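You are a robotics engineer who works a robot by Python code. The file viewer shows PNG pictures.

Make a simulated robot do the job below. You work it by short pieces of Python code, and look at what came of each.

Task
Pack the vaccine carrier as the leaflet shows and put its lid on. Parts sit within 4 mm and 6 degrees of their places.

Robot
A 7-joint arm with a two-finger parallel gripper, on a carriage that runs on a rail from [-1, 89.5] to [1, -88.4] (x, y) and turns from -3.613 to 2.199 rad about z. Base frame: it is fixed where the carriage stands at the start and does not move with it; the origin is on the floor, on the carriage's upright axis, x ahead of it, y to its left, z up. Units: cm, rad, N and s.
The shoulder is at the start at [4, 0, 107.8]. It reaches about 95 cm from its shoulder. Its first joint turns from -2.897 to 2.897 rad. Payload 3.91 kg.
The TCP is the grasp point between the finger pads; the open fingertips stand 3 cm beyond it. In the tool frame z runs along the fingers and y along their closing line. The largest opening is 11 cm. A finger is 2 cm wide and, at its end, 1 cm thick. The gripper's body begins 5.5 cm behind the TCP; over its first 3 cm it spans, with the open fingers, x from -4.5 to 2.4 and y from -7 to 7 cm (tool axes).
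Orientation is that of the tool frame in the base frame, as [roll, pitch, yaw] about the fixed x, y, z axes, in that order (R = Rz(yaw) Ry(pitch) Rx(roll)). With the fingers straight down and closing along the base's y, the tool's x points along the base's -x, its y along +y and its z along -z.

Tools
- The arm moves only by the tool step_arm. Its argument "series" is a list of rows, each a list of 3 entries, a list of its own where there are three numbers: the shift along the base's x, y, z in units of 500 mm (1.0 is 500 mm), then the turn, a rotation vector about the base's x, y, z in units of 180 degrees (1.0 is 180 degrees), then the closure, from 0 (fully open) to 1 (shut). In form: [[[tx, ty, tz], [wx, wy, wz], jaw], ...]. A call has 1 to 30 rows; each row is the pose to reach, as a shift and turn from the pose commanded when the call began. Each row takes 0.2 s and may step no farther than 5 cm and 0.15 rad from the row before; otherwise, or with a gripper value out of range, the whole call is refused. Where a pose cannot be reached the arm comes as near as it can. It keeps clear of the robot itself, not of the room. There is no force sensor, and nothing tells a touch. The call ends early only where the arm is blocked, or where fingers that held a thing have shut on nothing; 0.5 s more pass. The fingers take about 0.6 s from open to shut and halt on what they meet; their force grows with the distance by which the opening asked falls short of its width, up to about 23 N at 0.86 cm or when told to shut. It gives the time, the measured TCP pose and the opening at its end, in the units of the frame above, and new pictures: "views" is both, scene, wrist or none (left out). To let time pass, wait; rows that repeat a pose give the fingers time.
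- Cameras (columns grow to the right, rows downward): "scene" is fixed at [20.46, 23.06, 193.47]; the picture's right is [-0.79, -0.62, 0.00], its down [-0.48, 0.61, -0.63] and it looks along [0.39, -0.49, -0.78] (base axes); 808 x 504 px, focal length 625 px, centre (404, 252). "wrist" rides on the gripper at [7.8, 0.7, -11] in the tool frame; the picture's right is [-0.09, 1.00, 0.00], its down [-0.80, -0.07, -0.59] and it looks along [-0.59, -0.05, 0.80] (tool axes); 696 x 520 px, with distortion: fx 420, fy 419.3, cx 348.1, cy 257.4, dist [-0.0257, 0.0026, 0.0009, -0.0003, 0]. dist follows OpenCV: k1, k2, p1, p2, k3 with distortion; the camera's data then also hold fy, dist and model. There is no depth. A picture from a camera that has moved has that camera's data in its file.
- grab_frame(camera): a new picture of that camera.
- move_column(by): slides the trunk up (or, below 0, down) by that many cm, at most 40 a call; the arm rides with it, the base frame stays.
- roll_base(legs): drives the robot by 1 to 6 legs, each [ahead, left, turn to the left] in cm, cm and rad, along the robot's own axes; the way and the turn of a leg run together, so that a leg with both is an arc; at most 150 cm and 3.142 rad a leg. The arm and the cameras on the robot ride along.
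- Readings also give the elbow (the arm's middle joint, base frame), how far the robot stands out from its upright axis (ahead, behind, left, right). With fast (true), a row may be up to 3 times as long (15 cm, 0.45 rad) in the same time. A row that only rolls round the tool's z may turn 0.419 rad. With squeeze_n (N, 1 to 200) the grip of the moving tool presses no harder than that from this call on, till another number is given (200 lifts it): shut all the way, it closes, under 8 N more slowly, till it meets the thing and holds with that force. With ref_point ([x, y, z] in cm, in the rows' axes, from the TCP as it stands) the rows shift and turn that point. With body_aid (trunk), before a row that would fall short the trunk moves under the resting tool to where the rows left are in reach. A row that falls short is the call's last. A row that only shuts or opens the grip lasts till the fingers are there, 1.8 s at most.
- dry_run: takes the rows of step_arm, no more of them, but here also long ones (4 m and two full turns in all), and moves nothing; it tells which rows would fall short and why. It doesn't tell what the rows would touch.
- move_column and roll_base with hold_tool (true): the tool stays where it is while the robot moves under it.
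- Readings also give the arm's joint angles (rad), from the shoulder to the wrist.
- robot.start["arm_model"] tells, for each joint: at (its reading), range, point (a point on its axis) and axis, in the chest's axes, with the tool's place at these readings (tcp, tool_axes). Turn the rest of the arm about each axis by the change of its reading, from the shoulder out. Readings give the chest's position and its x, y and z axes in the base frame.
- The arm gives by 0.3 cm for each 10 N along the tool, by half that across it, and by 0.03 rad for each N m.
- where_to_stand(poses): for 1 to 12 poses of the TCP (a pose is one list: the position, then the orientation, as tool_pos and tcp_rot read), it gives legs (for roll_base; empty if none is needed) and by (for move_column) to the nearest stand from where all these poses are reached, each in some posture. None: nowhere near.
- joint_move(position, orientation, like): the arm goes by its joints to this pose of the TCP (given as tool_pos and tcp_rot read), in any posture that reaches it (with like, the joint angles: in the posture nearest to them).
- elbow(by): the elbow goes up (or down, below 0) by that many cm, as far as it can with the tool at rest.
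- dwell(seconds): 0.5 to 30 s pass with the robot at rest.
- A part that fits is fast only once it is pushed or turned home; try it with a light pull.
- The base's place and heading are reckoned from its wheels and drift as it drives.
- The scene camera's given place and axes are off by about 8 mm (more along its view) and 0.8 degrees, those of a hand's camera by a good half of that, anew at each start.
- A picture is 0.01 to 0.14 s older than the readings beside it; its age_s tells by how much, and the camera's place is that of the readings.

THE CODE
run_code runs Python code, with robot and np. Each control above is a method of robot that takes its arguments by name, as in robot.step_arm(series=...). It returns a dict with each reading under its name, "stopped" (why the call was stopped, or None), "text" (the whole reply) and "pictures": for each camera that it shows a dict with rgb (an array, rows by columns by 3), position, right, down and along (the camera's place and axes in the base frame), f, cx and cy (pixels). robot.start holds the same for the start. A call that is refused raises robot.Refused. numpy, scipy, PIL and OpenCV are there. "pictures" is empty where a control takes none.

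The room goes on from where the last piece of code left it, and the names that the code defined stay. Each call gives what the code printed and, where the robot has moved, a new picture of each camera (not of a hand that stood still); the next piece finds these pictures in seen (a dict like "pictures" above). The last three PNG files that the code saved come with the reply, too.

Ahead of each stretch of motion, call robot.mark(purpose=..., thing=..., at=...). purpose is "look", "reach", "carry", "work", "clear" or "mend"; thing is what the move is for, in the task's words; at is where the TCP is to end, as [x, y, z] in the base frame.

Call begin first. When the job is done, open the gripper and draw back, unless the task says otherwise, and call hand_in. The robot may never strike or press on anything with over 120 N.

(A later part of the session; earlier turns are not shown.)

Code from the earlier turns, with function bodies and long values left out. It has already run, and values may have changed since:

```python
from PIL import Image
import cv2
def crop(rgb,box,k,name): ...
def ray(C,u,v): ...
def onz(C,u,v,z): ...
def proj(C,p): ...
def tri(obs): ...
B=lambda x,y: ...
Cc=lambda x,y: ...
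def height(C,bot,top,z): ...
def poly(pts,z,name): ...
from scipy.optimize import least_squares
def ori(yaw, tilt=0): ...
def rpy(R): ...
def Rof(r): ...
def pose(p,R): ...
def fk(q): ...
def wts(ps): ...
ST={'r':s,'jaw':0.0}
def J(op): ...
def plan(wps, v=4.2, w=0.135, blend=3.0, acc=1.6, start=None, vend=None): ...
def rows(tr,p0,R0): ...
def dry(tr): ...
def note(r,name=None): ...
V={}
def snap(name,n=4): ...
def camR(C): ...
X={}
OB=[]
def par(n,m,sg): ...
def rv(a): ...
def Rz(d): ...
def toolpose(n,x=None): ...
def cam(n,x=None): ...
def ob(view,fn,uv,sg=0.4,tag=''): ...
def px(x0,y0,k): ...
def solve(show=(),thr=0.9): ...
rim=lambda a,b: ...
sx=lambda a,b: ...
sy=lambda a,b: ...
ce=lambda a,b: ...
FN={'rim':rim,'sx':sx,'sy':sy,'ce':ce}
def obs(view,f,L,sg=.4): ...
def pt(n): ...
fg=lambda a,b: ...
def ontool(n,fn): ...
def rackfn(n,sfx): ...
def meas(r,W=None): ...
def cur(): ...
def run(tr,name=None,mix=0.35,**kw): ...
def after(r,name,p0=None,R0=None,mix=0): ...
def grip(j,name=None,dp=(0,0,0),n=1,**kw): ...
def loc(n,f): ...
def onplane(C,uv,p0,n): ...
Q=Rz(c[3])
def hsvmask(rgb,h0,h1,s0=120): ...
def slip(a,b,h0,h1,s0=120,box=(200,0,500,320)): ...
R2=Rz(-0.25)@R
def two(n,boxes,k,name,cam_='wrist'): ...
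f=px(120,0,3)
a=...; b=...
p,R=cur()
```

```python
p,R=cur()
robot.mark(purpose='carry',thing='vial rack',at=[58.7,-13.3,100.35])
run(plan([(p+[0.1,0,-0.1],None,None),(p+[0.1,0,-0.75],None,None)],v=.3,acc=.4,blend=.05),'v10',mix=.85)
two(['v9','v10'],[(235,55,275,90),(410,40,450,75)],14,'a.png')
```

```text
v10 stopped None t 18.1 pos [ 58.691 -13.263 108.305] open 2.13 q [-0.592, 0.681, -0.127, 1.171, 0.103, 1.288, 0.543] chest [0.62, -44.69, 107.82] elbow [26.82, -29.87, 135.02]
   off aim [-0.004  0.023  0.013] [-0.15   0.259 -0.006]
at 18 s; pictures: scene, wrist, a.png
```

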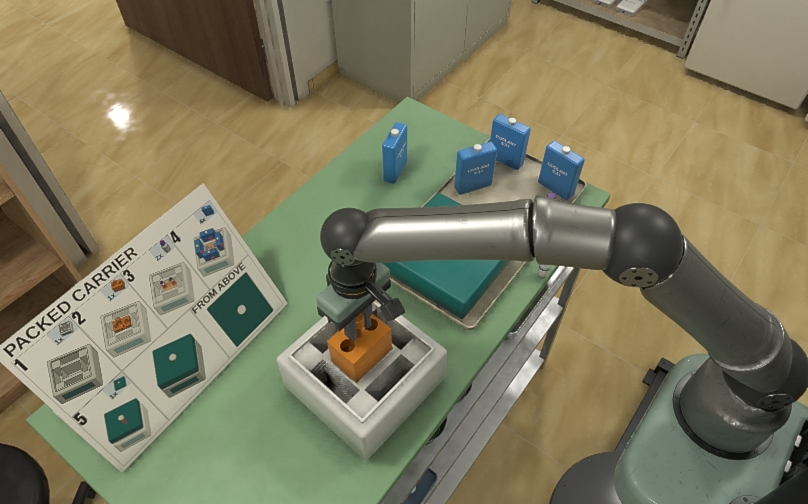

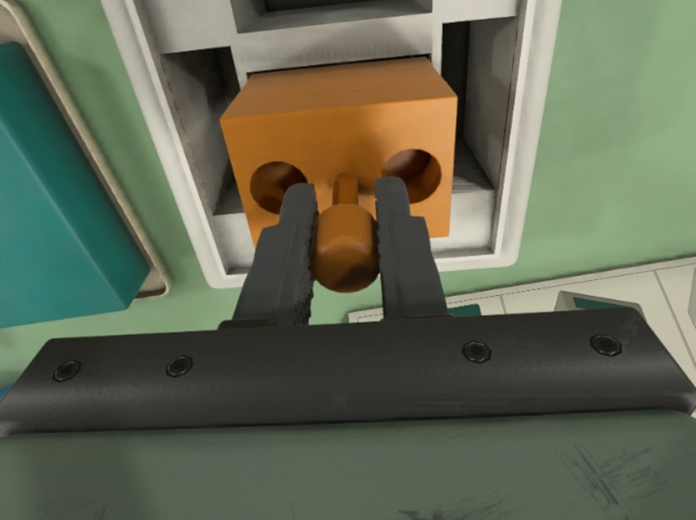

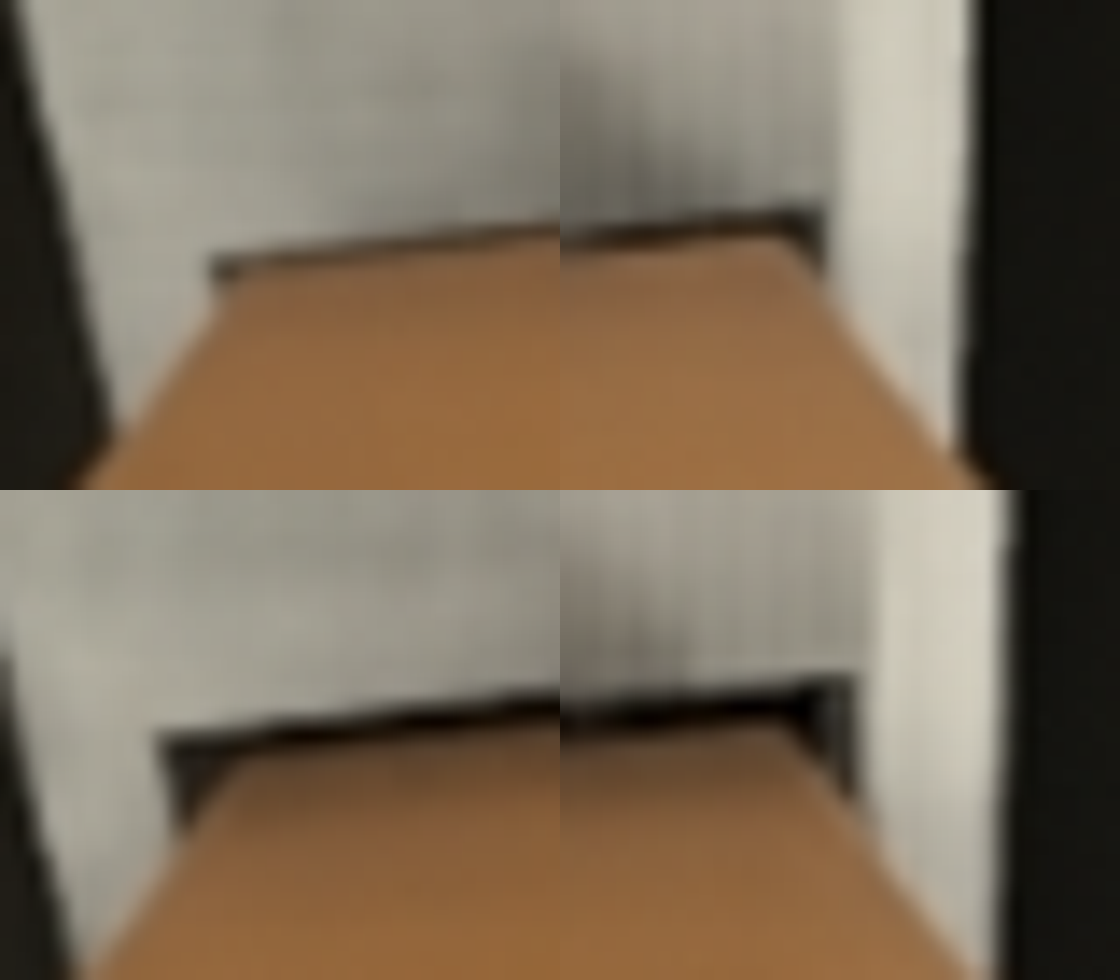

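```python
p,R=cur()
run(plan([([p[0],p[1]-0.03,100.3],None,None)],v=2,acc=1,vend=.4),'v11',mix=.85)
print(slip('v10','v11',5,22,150,box=(200,115,500,320)))
crop(V['v11']['wrist']['rgb'],(120,0,580,320),3,'a.png')
crop(V['v11']['scene']['rgb'],(280,255,445,430),7,'b.png')
```

```text
v11 stopped None t 19.9 pos [ 58.712 -13.271 100.346] open 2.13 q [-0.588, 0.744, -0.117, 1.286, 0.11, 1.11, 0.532] chest [0.62, -44.7, 107.82] elbow [28.48, -29.55, 133.23]
   off aim [0.017 0.041 0.046] [-0.135  0.23  -0.028]
0.14831268688594618
at 20 s; pictures: scene, wrist, a.png, b.png
```

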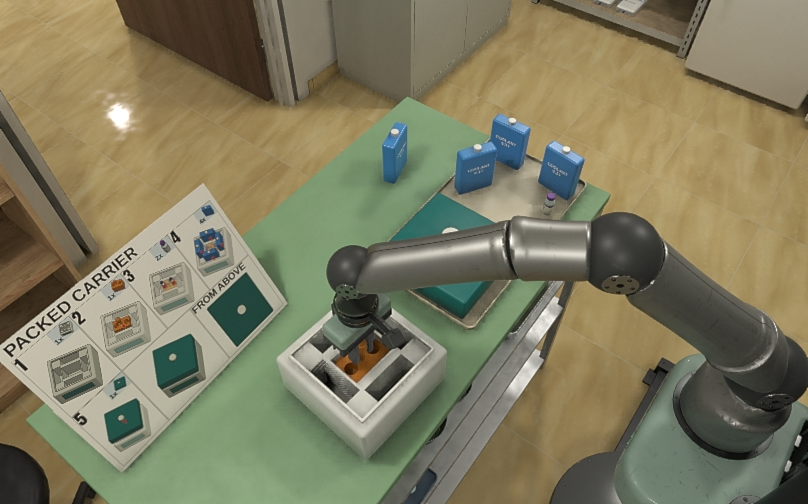

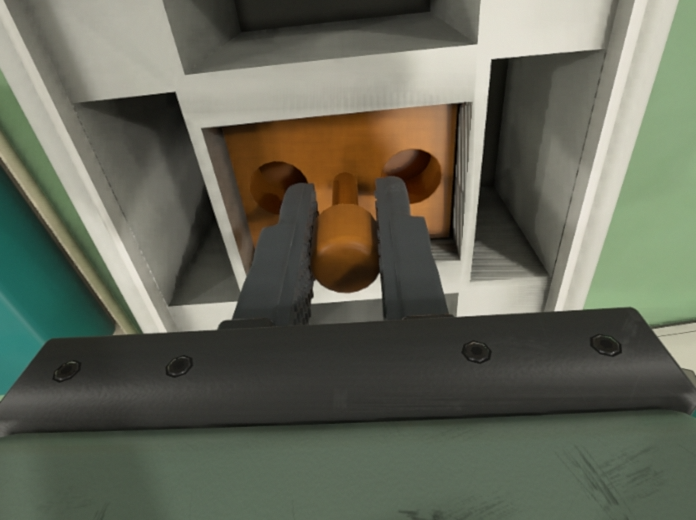

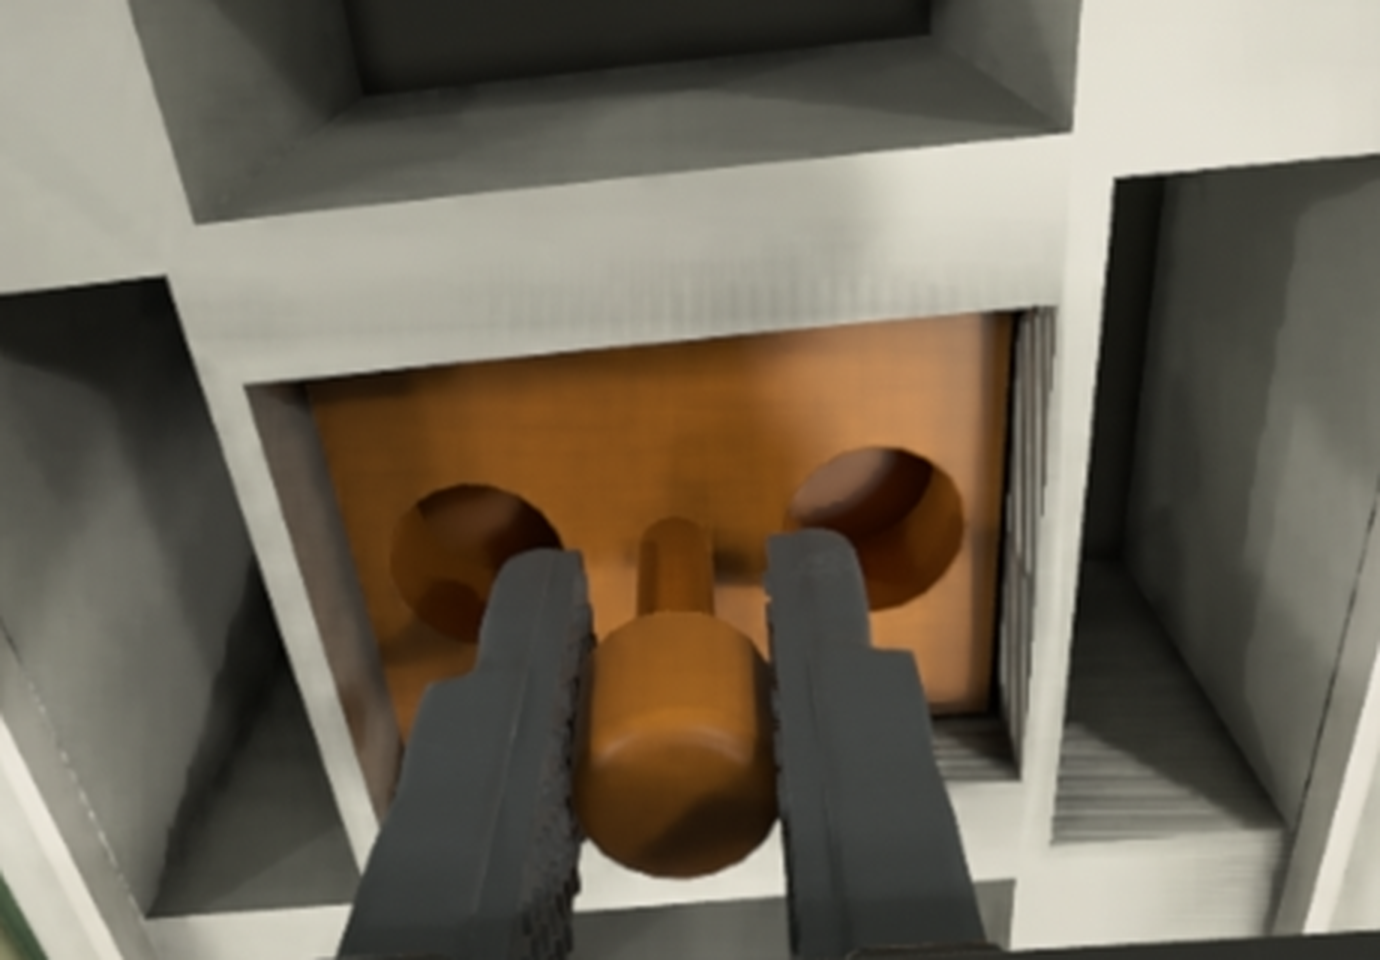

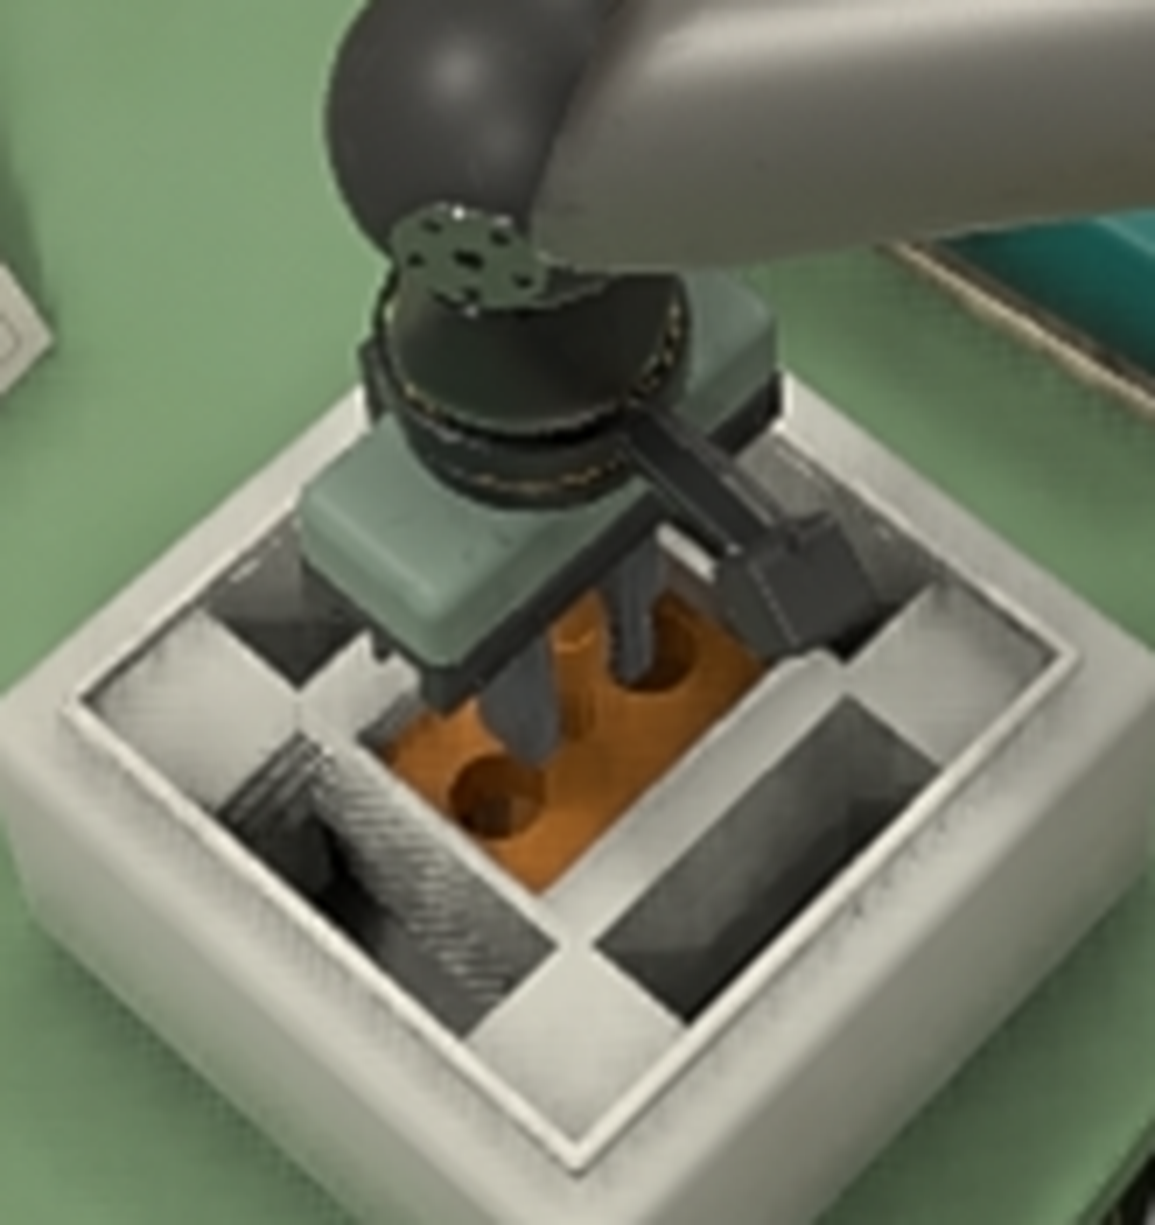

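```python
f=px(120,0,3)
obs('v11',f,[('sx',-1,-1,194,225),('sx',-1,1,1072,130),('sy',-1,-1,166,274),('sy',-1,1,1114,178),('ce',-1,-1,243,385),('ce',-1,1,1057,305),('ce',1,1,1021,779),('sy',1,1,1052,843),('sx',1,1,1015,879)])
for b,uv in((-1,(362,95)),(1,(931,34))):
    ob('v11',(lambda b:loc('car',lambda x:(-x['cd'][1],b*x['cd'][2],-x['cd'][6])))(b),f(*uv),.6,'floor')
par('rack5',[58.6,-13.3,95.7,-4,0,0],np.array([5,5,5,5,.005,.005]));rackfn('rack5','5')
obs('v11',f,[('rt5',1,1,987,710),('rh5',0,1,875,532),('rh5',0,-1,478,567)])
solve(['rack5','wc','car','rd','cd','e_v11'])
print('rack bottom',X['rack5'][2]-X['rd'][4],'floor',X['car'][2]-X['cd'][6],'via hand',toolpose('v11')[0][2]-(toolpose('v7')[0][2]-X['rack4'][2])-X['rd'][4])
def circ(C,uvs,z):
    q=np.array([onz(C,*u,z) for u in uvs])[:,:2]
    so=least_squares(lambda a:np.linalg.norm(q-a[:2],axis=1)-a[2],[*q.mean(0),1]);return so.x,np.abs(so.fun).max()
g=px(200,30,4)
print('hole',circ(cam('v4'),[g(720,600),g(850,479),g(962,575),g(830,697),g(752,520),g(750,668),g(930,510)],X['rack2'][2]))
for dz in(2,2.25,2.5,2.75,3):
    z=X['rack5'][2]-dz;h=FN['rh5'](0,1)(X)
    print(dz,[round(np.linalg.norm((onz(cam('v11'),*f(*u),z)-h)[:2]),2) for u in[(932,475),(910,515),(870,540)]])
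g=px(0,10,4)
print('cap',circ(cam('v3'),[g(784,285),g(865,366),g(926,300),g(848,219)],X['vi2'][2]),X['vi2'])
zt=X['rack2'][2]-X['rd'][4];print('tray',zt)
print('body r',[round(np.linalg.norm((onz(cam('v3'),*g(*u),zt+.1)-X['vi2'])[:2]),2) for u in[(945,126),(1005,157),(1026,210)]])
print('vial1',onz(cam('S'),*B(933,845),X['vi2'][2]-.2),onz(cam('S'),*B(912,922),zt-.2))
crop(V['v3']['scene']['rgb'],(525,185,575,285),12,'a.png')
```

```text
cost 96.85429239660706 n 141
wc [ 0.086  0.313  0.066  0.015 -0.001  0.002] +- [0.042 0.025 0.113 0.001 0.001 0.001]
car [ 58.591 -13.297  97.381  -4.247] +- [0.058 0.037 0.14  0.08 ]
cd [8.532 5.013 4.527 3.263 4.523 0.777 8.594] +- [0.025 0.016 0.014 0.012 0.015 0.029 0.092]
rd [3.074 4.38  2.711 5.549 6.925] +- [0.009 0.011 0.01  0.042 0.038]
e_v11 [ 0.009 -0.019  0.01   0.    -0.001 -0.   ] +- [0.035 0.035 0.042 0.001 0.001 0.001]
rack5 [ 58.646 -13.301  95.736  -4.425  -0.001   0.001] +- [0.062 0.039 0.142 0.238 0.005 0.005]
  res v1 ce1-1 [-0.628  0.918]
  res S sy11 [-0.167 -1.397]
  res v6 rb3-11 [1.474 0.366]
  res S rb4-11 [0.811 0.783]
  res v11 sx-1-1 [ 0.318 -0.912]
  res v11 ce11 [0.285 1.128]
  res v11 sy11 [-0.482  2.05 ]
rack bottom 88.81033106245556 floor 88.78723046642659 via hand 88.78498916064046
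hole (array([ 63.18 , -64.726,   1.222]), np.float64(0.011181915837341183))
2 [np.float64(1.12), np.float64(1.09), np.float64(1.12)]
2.25 [np.float64(1.18), np.float64(1.2), np.float64(1.25)]
2.5 [np.float64(1.25), np.float64(1.31), np.float64(1.38)]
2.75 [np.float64(1.32), np.float64(1.43), np.float64(1.51)]
3 [np.float64(1.4), np.float64(1.55), np.float64(1.63)]
cap (array([ 52.991, -71.092,   0.891]), np.float64(0.0010494537335069554)) [ 52.981 -71.091  91.79 ]
tray 86.19386117965418
body r [np.float64(1.05), np.float64(1.05), np.float64(1.08)]
vial1 [ 45.07  -55.219  91.59 ] [ 45.062 -55.409  85.994]
at 20 s; pictures: a.png
```

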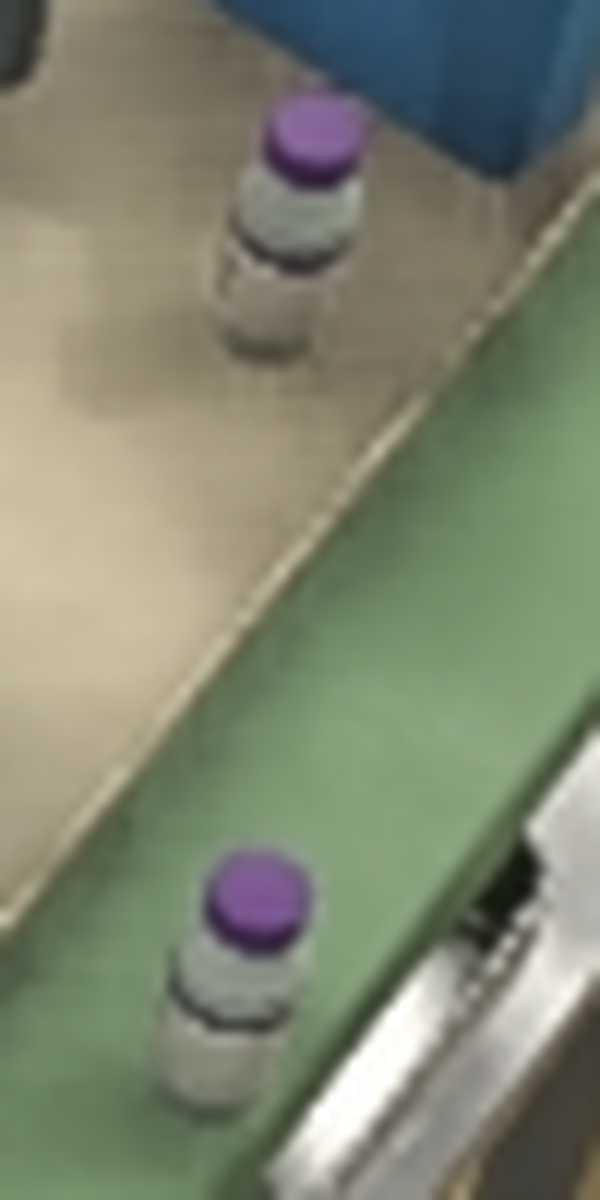

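```python
p,R=cur();v=X['vi2']
robot.mark(purpose='clear',thing='vial rack',at=[p[0],p[1],106])
grip(J(3.8),'v12',mix=.85)
robot.mark(purpose='reach',thing='vial',at=[v[0],v[1],91.85])
tr=plan([((p[0],p[1],107.5),ori(-4),None),((54,-58,106),ori(-80),J(4.2)),((v[0],v[1],102),ori(-90),None),((v[0],v[1],96.3),None,None)],blend=2)
print(len(tr),dry(tr));run(tr,'v13',mix=.7)
crop(V['v13']['wrist']['rgb'],(200,30,500,310),4,'a.png')
crop(V['v13']['scene']['rgb'],(280,285,445,430),8,'b.png')
```

```text
v12 stopped None t 20.5 pos [ 58.696 -13.224 100.346] open 3.83 q [-0.59, 0.744, -0.117, 1.286, 0.11, 1.11, 0.534] chest [0.62, -44.7, 107.82] elbow [28.48, -29.55, 133.23]
   off aim [-0.     0.082  0.04 ] [-0.111  0.19  -0.026]
20 every row is in reach
v13 stopped None t 25.0 pos [ 52.994 -71.065  96.287] open 4.12 q [0.11, 0.679, -0.552, 1.648, 0.421, 0.939, 0.757] chest [0.63, -44.7, 107.84] elbow [30.38, -49.49, 135.45]
   off aim [ 0.013  0.026 -0.013] [ 0.086  0.124 -0.045]
at 25 s; pictures: scene, wrist, a.png, b.png
```

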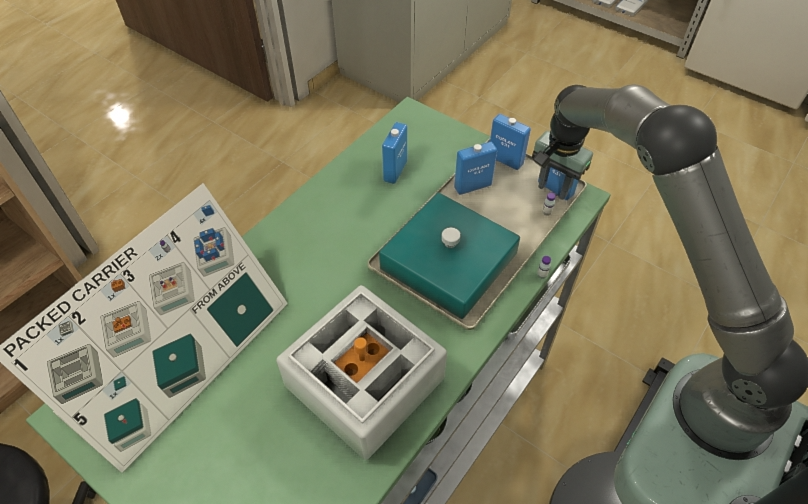

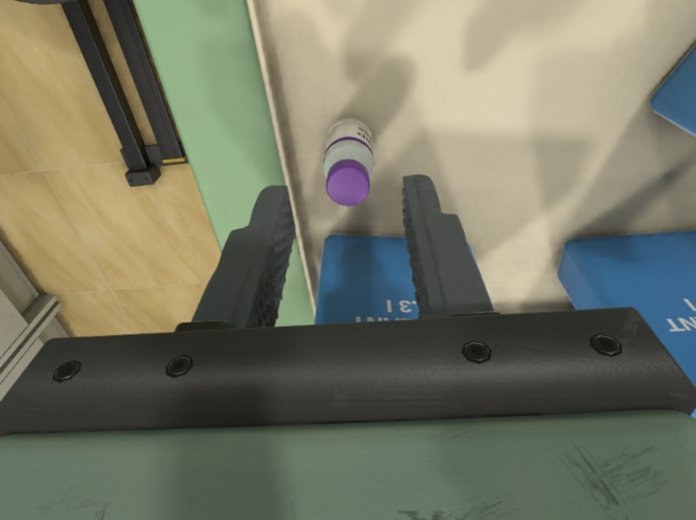

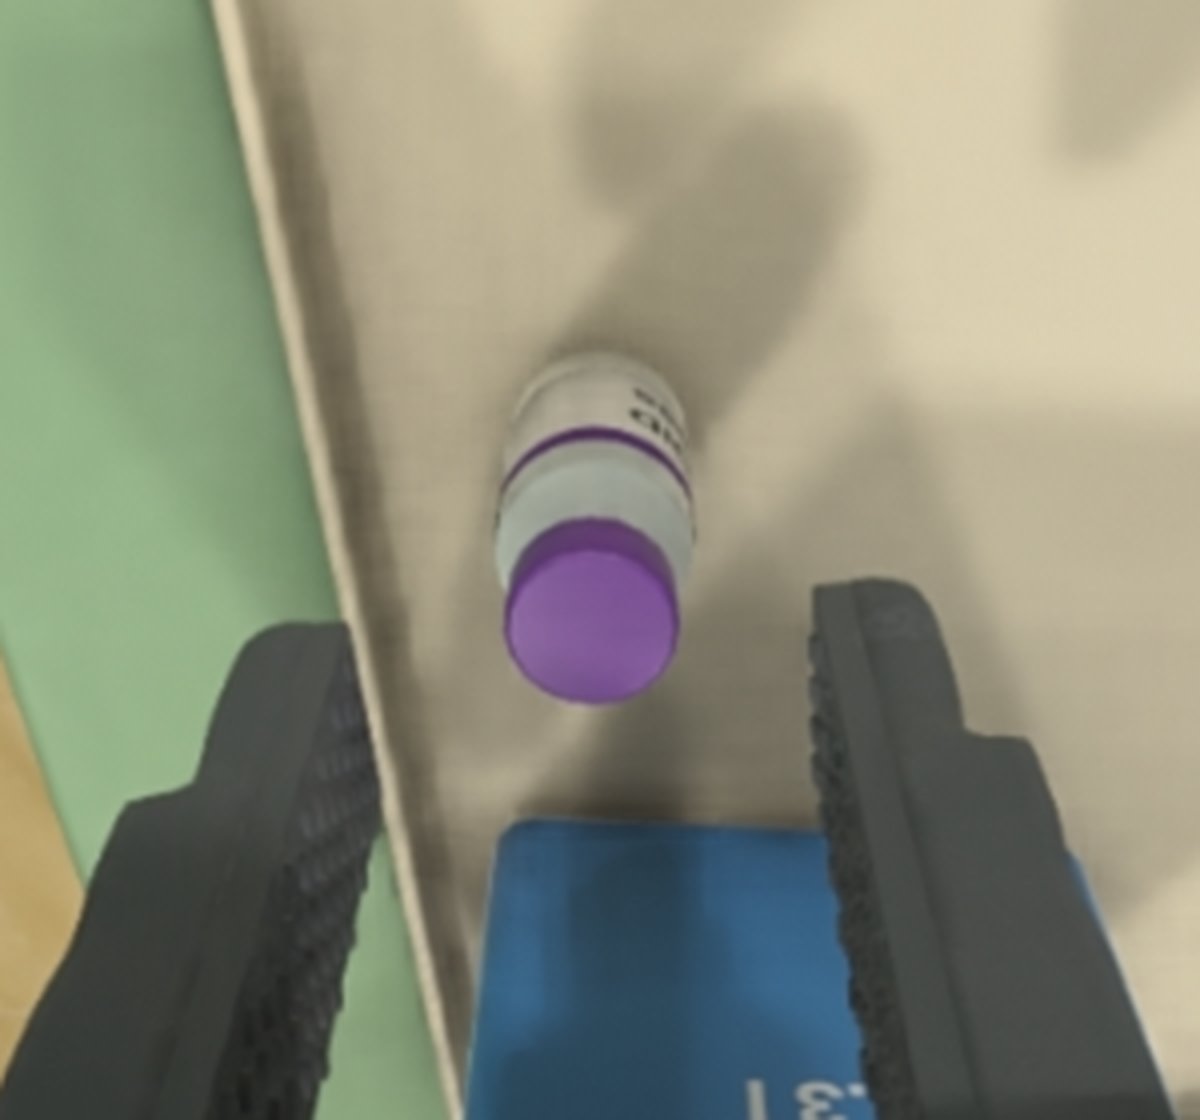

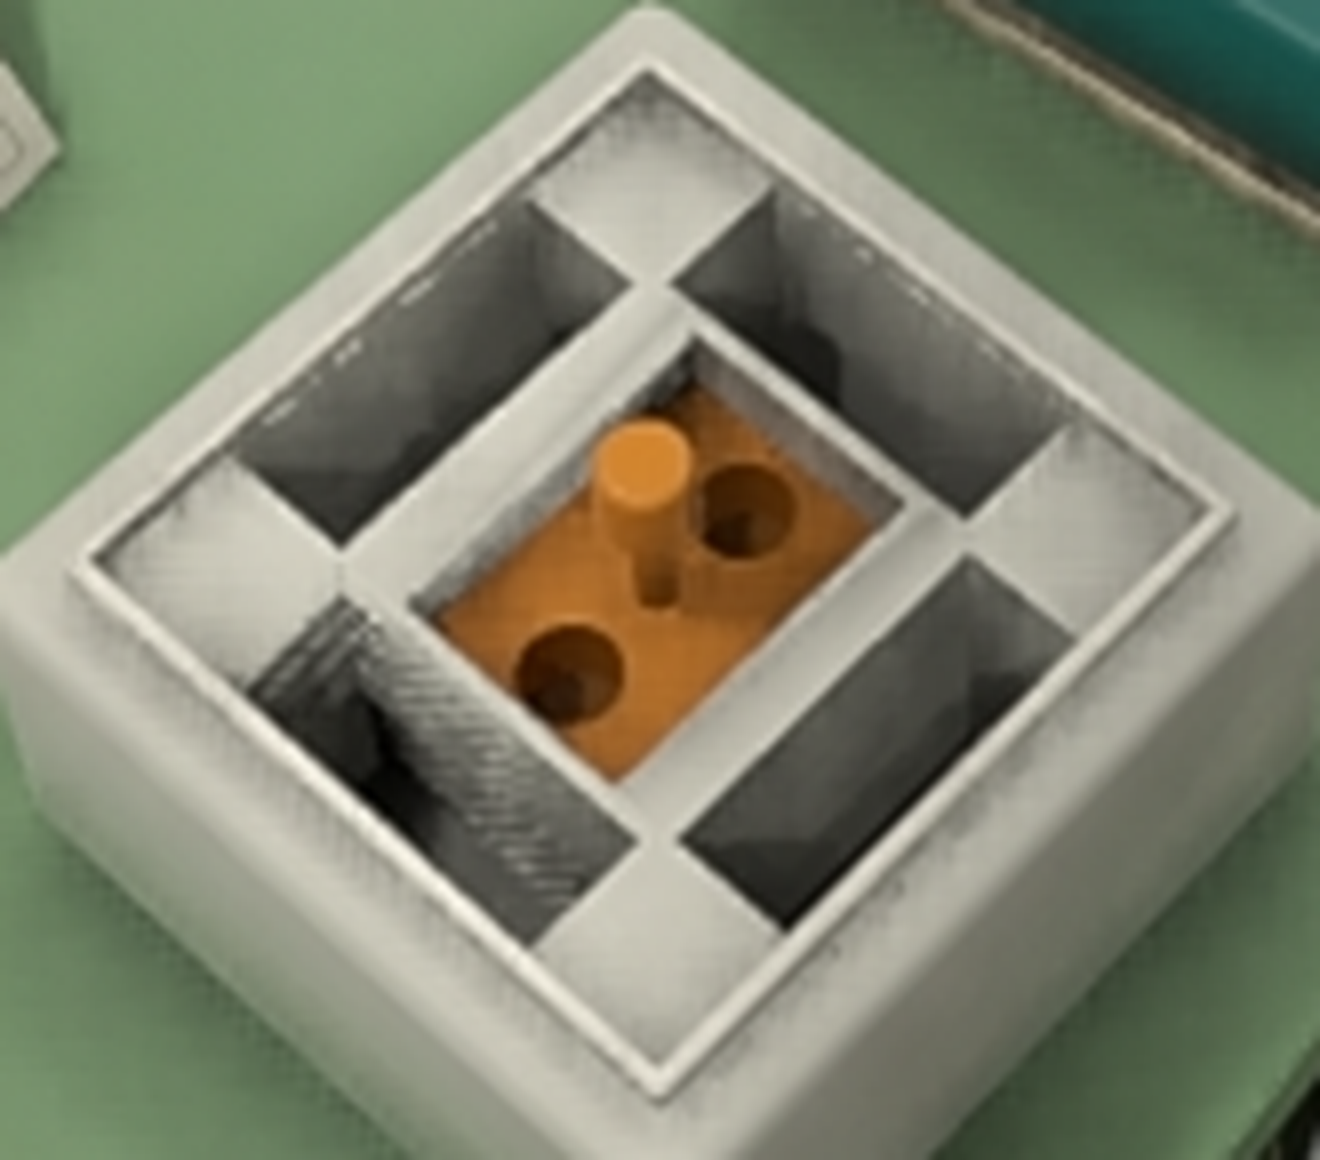

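```python
import time;t0=time.time()
f=px(200,30,4)
cc,e=circ(cam('v13'),[f(504,625),f(592,705),f(680,622),f(592,547)],X['vi2'][2]);print(cc,e)
ob('v13',pt('vi2'),proj(cam('v13'),[cc[0],cc[1],X['vi2'][2]])[0],tag='vi2')
obs('S',px(280,285,8),[('rh5',0,1,570,675),('rh5',0,-1,745,512),('rk5',0,0,644,462)],.3)
solve(['vi2','wc','car','rack5','rack2','fg'],thr=1.5);print(time.time()-t0)
v=X['vi2'];zt=X['rack2'][2]-X['rd'][4];print(zt)
def overlay(n,curves,box,k,name,c='wrist'):
    C=cam(n) if c=='wrist' else cam('S')
    im=np.array(Image.fromarray(V[n][c]['rgb']).crop(box).resize(((box[2]-box[0])*k,(box[3]-box[1])*k),Image.BICUBIC))
    for cu in curves:
        q=(proj(C,cu)+.5-box[:2])*k-.5
        cv2.polylines(im,[np.round(q*16).astype(np.int32)],False,(255,0,0),1,cv2.LINE_AA,4)
    Image.fromarray(im).save(name)
def ring(c,r,R=np.eye(3)):
    t=np.linspace(0,2*np.pi,60);return np.array(c)+np.stack([r*np.cos(t),r*np.sin(t),0*t],1)@R.T
overlay('v13',[ring([v[0],v[1],zt+h],1.08) for h in(0,4)]+[ring(v,.89)],(300,105,400,215),9,'a.png')
```

```text
[ 52.989 -71.13    0.896] 0.002022822913397393
cost 101.52552066047153 n 145
wc [ 0.089  0.314  0.059  0.015 -0.001  0.002] +- [0.039 0.024 0.109 0.001 0.001 0.001]
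car [ 58.583 -13.297  97.396  -4.252] +- [0.053 0.037 0.134 0.078]
vi2 [ 52.981 -71.097  91.812] +- [0.042 0.06  0.163]
fg [0.948 5.567 2.996] +- [0.012 0.02  0.095]
rack2 [ 63.162 -67.413  93.135  -0.265] +- [0.049 0.04  0.122 0.122]
rack5 [ 58.638 -13.298  95.727  -4.468  -0.001  -0.   ] +- [0.057 0.038 0.137 0.23  0.004 0.004]
  res v6 rb3-11 [1.476 0.376]
  res v11 sy11 [-0.471  2.152]
1.3342201709747314
86.21352895285736
at 25 s; pictures: a.png
```

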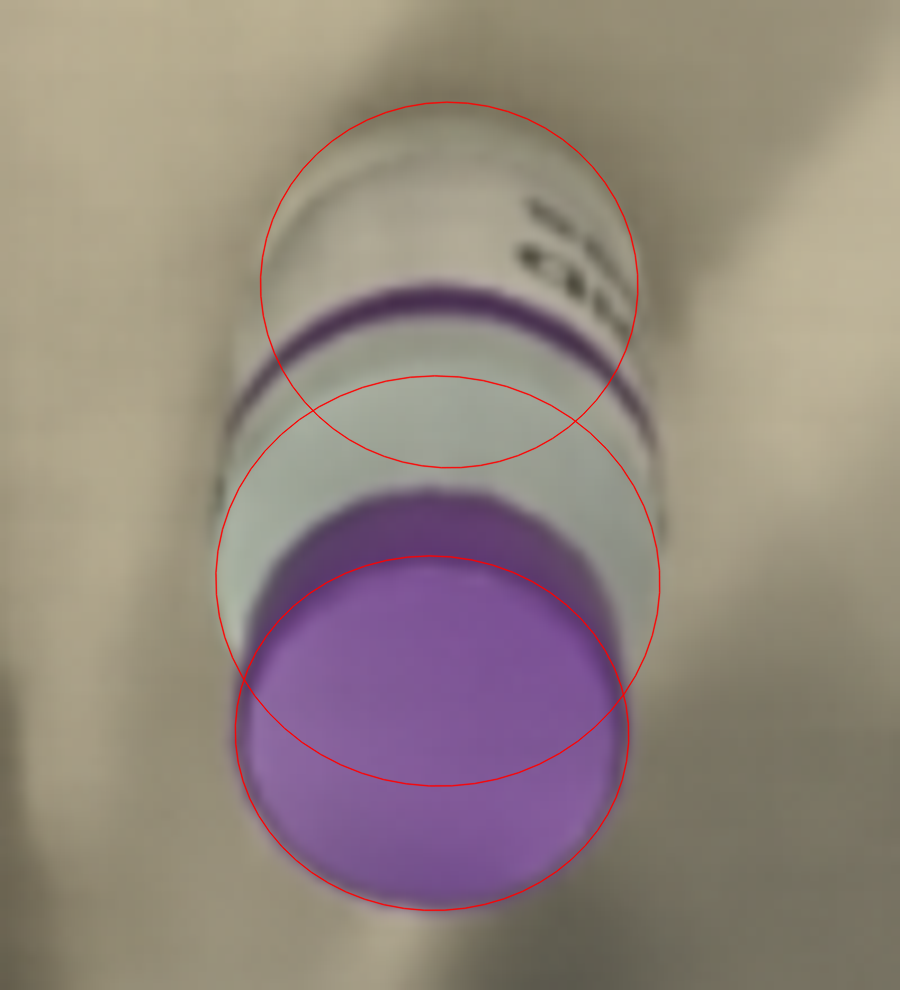

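```python
robot.mark(purpose='reach',thing='vial',at=[v[0],v[1],91.76])
run(plan([((v[0],v[1]-.02,91.76),ori(-90),J(3.6))],v=2,acc=1,vend=.7),'v14',mix=.8)
def capfit(n,z=None):
    m=hsvmask(V[n]['wrist']['rgb'],128,155,70);m[:, :290]=0;m[:,410:]=0;ys,xs=np.nonzero(m);return xs.mean(),ys.max(),m.sum()
print(capfit('v14'),proj(cam('v14'),v))
if abs(capfit('v14')[0]-proj(cam('v14'),v)[0,0])<6:
    r=grip(1.0,'v15',squeeze_n=12,mix=.8)
two(['v14','v15'],[(270,130,430,300)],4,'a.png')
```

```text
v14 stopped None t 26.2 pos [ 52.999 -71.03   91.651] open 3.69 q [0.136, 0.747, -0.513, 1.669, 0.459, 0.85, 0.728] chest [0.62, -44.7, 107.84] elbow [32.51, -50.28, 133.67]
   off aim [ 0.018  0.087 -0.109] [ 0.128  0.152 -0.048]
(np.float64(346.0618141916606), np.int64(275), np.int64(2734)) [[344.563 253.784]]
v15 stopped None t 27.7 pos [ 52.923 -71.117  91.839] open 2.1 q [0.136, 0.745, -0.513, 1.669, 0.459, 0.852, 0.728] chest [0.61, -44.7, 107.84] elbow [32.14, -50.54, 133.62]
   off aim [-0.061 -0.018  0.101] [ 0.129  0.107 -0.02 ]
at 28 s; pictures: scene, wrist, a.png
```

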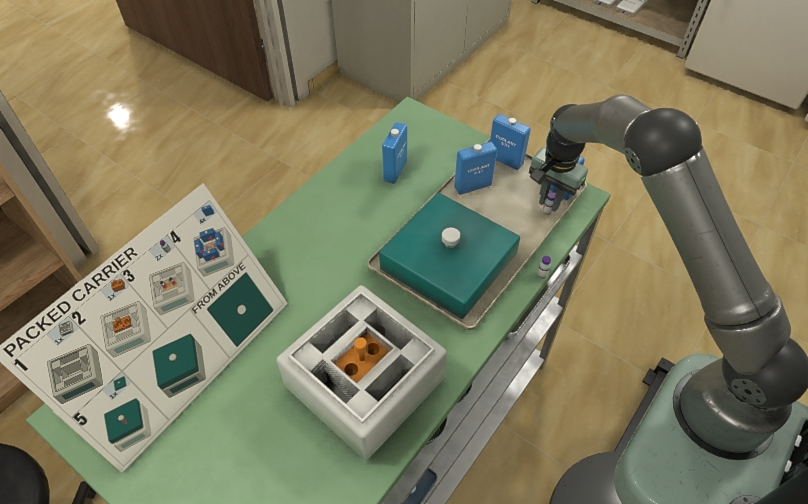

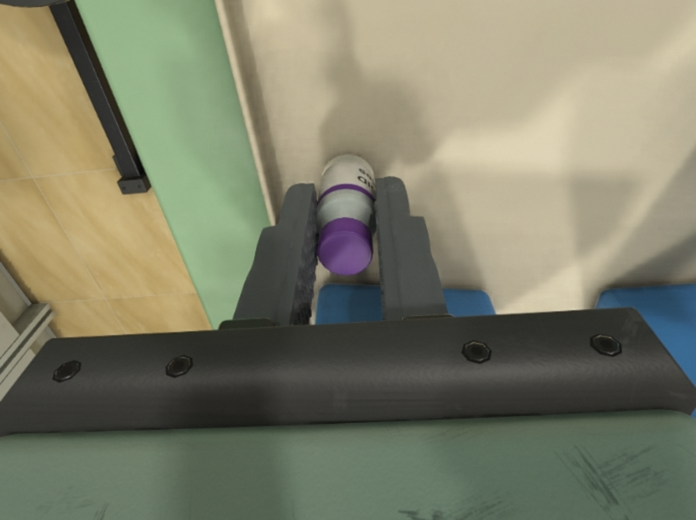

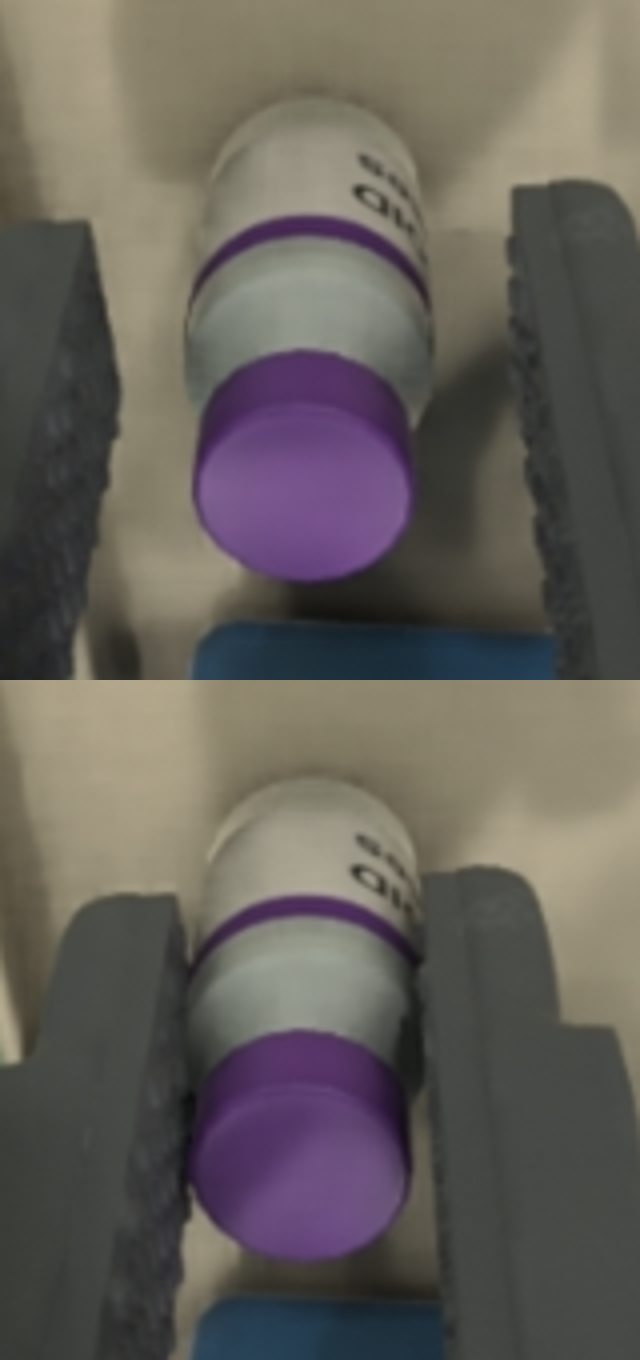

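```python
h=FN['rh5'](0,1)(X);p,R=cur();print(h)
robot.mark(purpose='carry',thing='vial',at=[h[0],h[1],99.0])
tr=plan([((p[0],p[1]+.5,101),None,None),((55.5,-42,107.5),None,None),((h[0],h[1],109.5),ori(-94.4),None),((h[0],h[1],101.75),None,None)],blend=1.3,vend=.7)
print(len(tr),dry(tr));print(np.array([t[0] for t in tr[-8:]]));run(tr,'v16',mix=.8)
crop(V['v16']['wrist']['rgb'],(130,0,570,320),3,'a.png')
crop(V['v16']['wrist']['rgb'],(290,115,410,285),7,'b.png')
crop(V['v16']['scene']['rgb'],(315,310,395,390),12,'c.png')
```

```text
[ 58.85  -10.595  95.724]
23 every row is in reach
[[ 57.836 -20.097 108.895]
 [ 58.264 -16.09  109.15 ]
 [ 58.661 -12.366 109.362]
 [ 58.849 -10.604 107.407]
 [ 58.85  -10.595 105.007]
 [ 58.85  -10.595 103.248]
 [ 58.85  -10.595 102.206]
 [ 58.85  -10.595 101.75 ]]
v16 stopped None t 32.8 pos [ 58.909 -10.579 101.718] open 2.1 q [-0.806, 0.817, -0.449, 1.183, 0.339, 1.211, 2.011] chest [0.48, -44.69, 107.88] elbow [26.41, -24.35, 131.59]
   off aim [ 0.059  0.017 -0.032] [-0.135 -0.213  0.104]
at 33 s; pictures: scene, wrist, a.png, b.png, c.png
```

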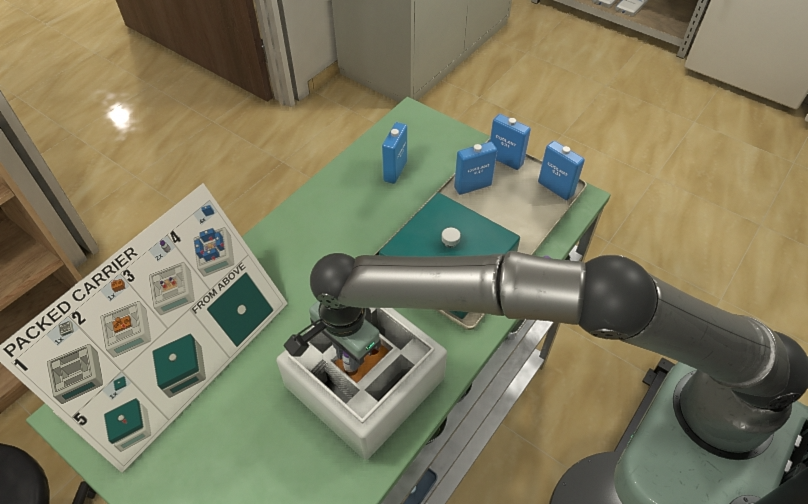

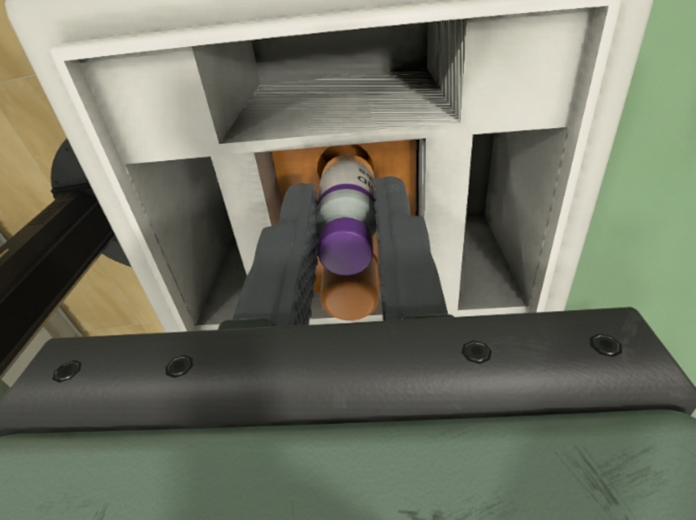

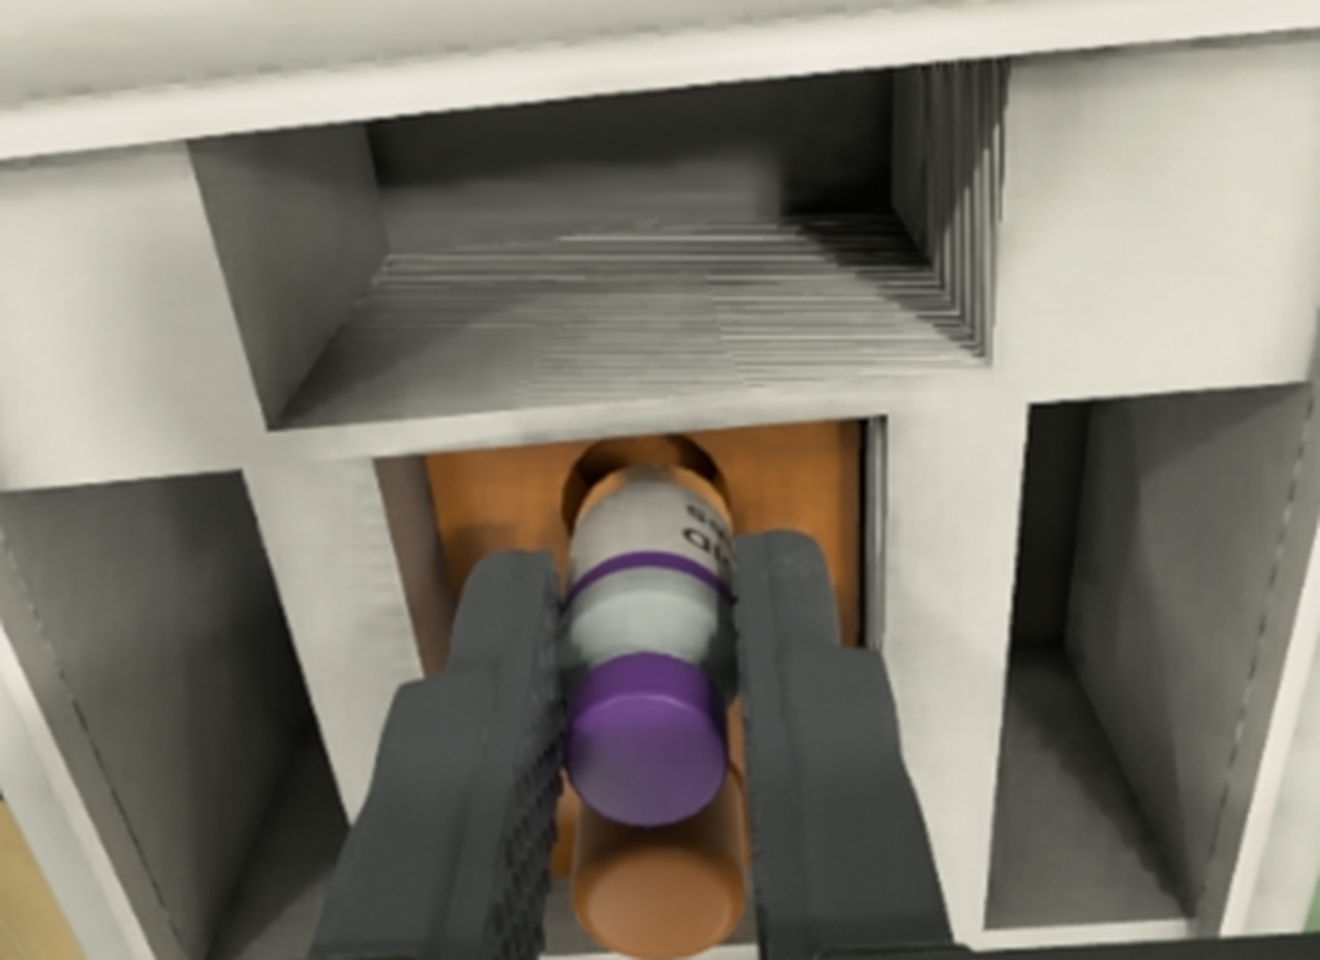

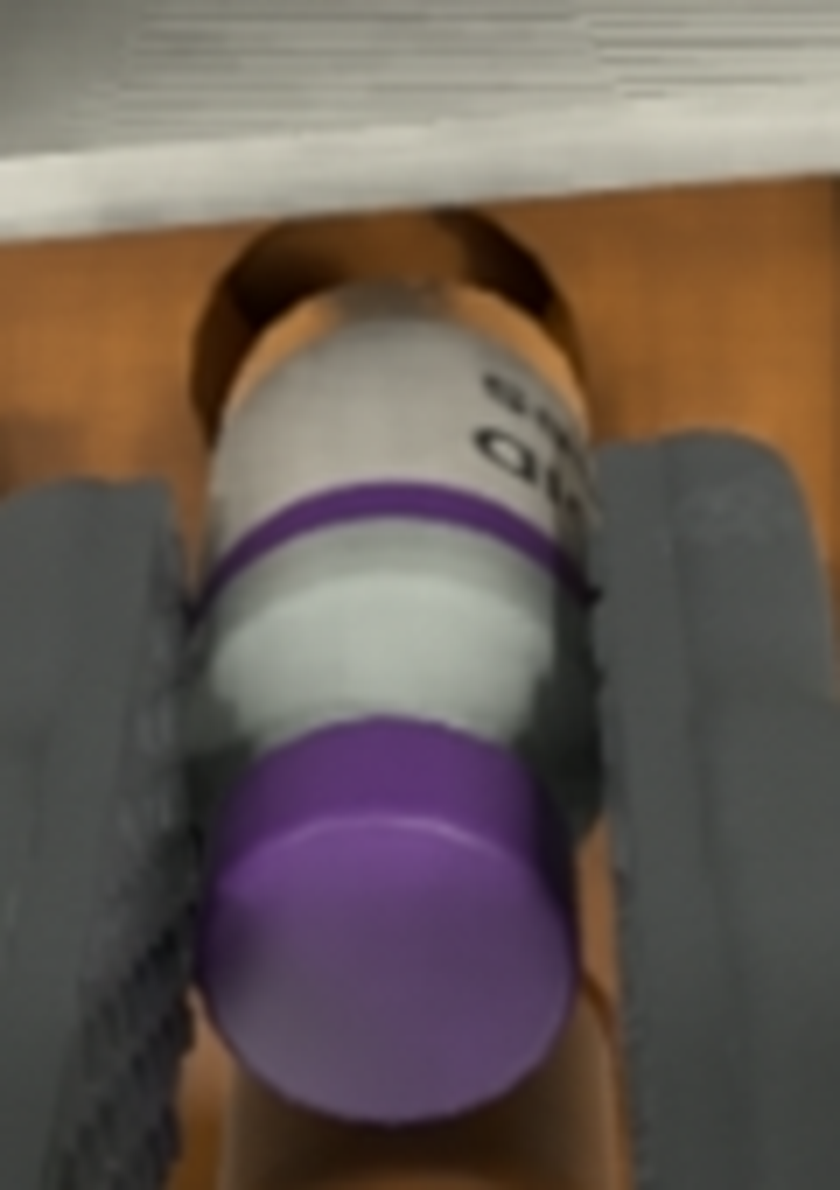

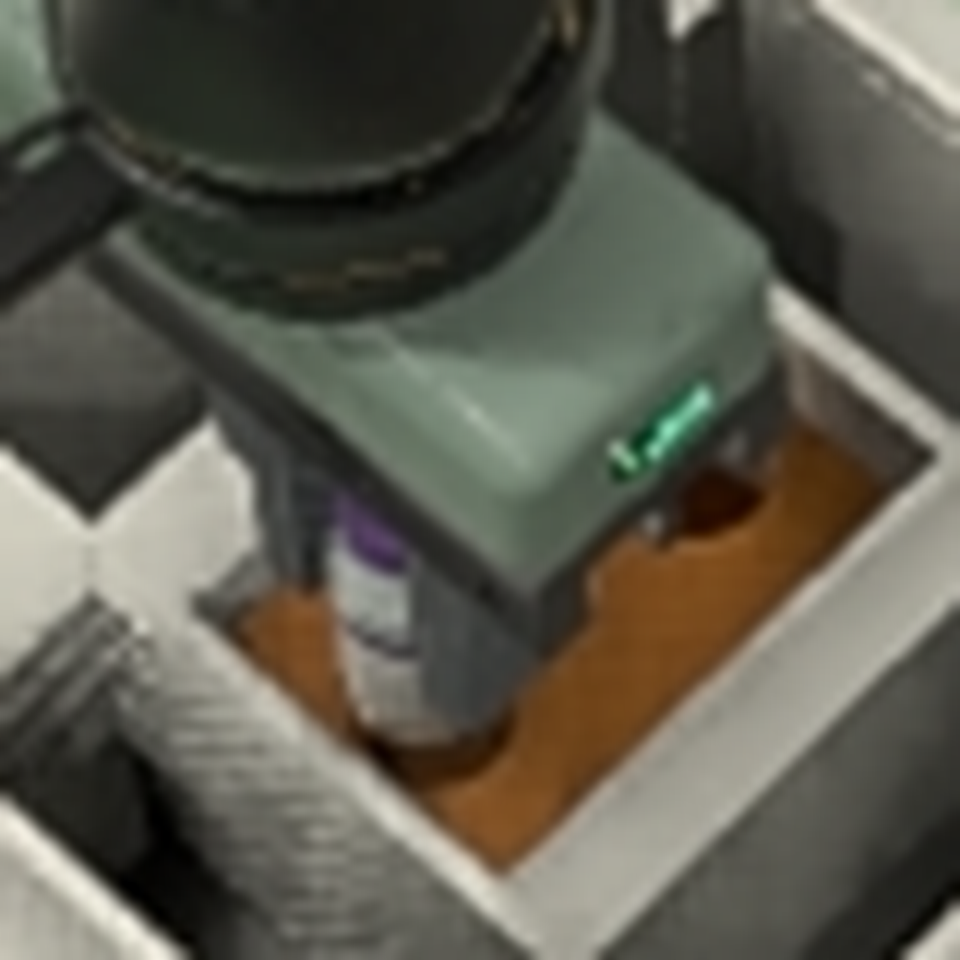

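```python
obs('v16',px(130,0,3),[('sy',-1,1,269,431),('sy',1,1,992,366),('sx',-1,1,241,469),('sx',1,1,1029,404),('ce',-1,1,373,458),('ce',1,1,888,414),('sx',1,-1,984,931)])
solve(['wc','car','rack5','cd','e_v16'],thr=1.5)
def circr(C,uvs,z,r):
    q=np.array([onz(C,*u,z) for u in uvs])[:,:2];c0=circ(C,uvs,z)[0]
    so=least_squares(lambda a:np.linalg.norm(q-a,axis=1)-r,c0[:2]);return so.x,np.abs(so.fun).max(),c0
f=px(290,115,7);C=cam('v16');pT,RT=toolpose('v16')
hc=circr(C,[f(191,380),f(208,300),f(262,235),f(475,210),f(545,268),f(583,345),f(205,435)],X['rack5'][2],1.22);print('hole',hc,FN['rh5'](0,1)(X))
vb=circr(C,[f(225,400),f(270,322),f(340,285),f(410,278),f(490,292),f(552,345),f(585,415)],pT[2]-5.5,1.08);print('foot',vb)
print('cap',circr(C,[f(197,950),f(260,1075),f(390,1125),f(520,1075),f(580,955)],pT[2]+.02,.9),pT)
```

```text
cost 104.14191684777772 n 152
wc [ 0.087  0.315  0.056  0.015 -0.001  0.002] +- [0.034 0.024 0.106 0.001 0.001 0.001]
car [ 58.578 -13.295  97.402  -4.255] +- [0.037 0.033 0.118 0.076]
cd [8.527 5.011 4.524 3.265 4.521 0.779 8.597] +- [0.021 0.013 0.012 0.01  0.012 0.028 0.09 ]
rack5 [ 58.633 -13.295  95.731  -4.468  -0.001  -0.   ] +- [0.046 0.034 0.127 0.23  0.004 0.004]
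e_v16 [ 0.009 -0.006 -0.004  0.     0.     0.   ] +- [0.041 0.039 0.036 0.001 0.001 0.001]
  res v6 rb3-11 [1.468 0.378]
  res v11 sy11 [-0.467  2.165]
hole (array([ 58.824, -10.552]), np.float64(0.009638246539378281), array([ 58.824, -10.554,   1.221])) [ 58.845 -10.593  95.728]
foot (array([ 58.895, -10.732]), np.float64(0.03672942842412308), array([ 58.88 , -10.796,   1.133]))
cap (array([ 58.894, -10.717]), np.float64(0.02987896074814511), array([ 58.89 , -10.739,   0.88 ])) [ 58.918 -10.585 101.714]
at 33 s; pictures: none, as the robot has not moved
```

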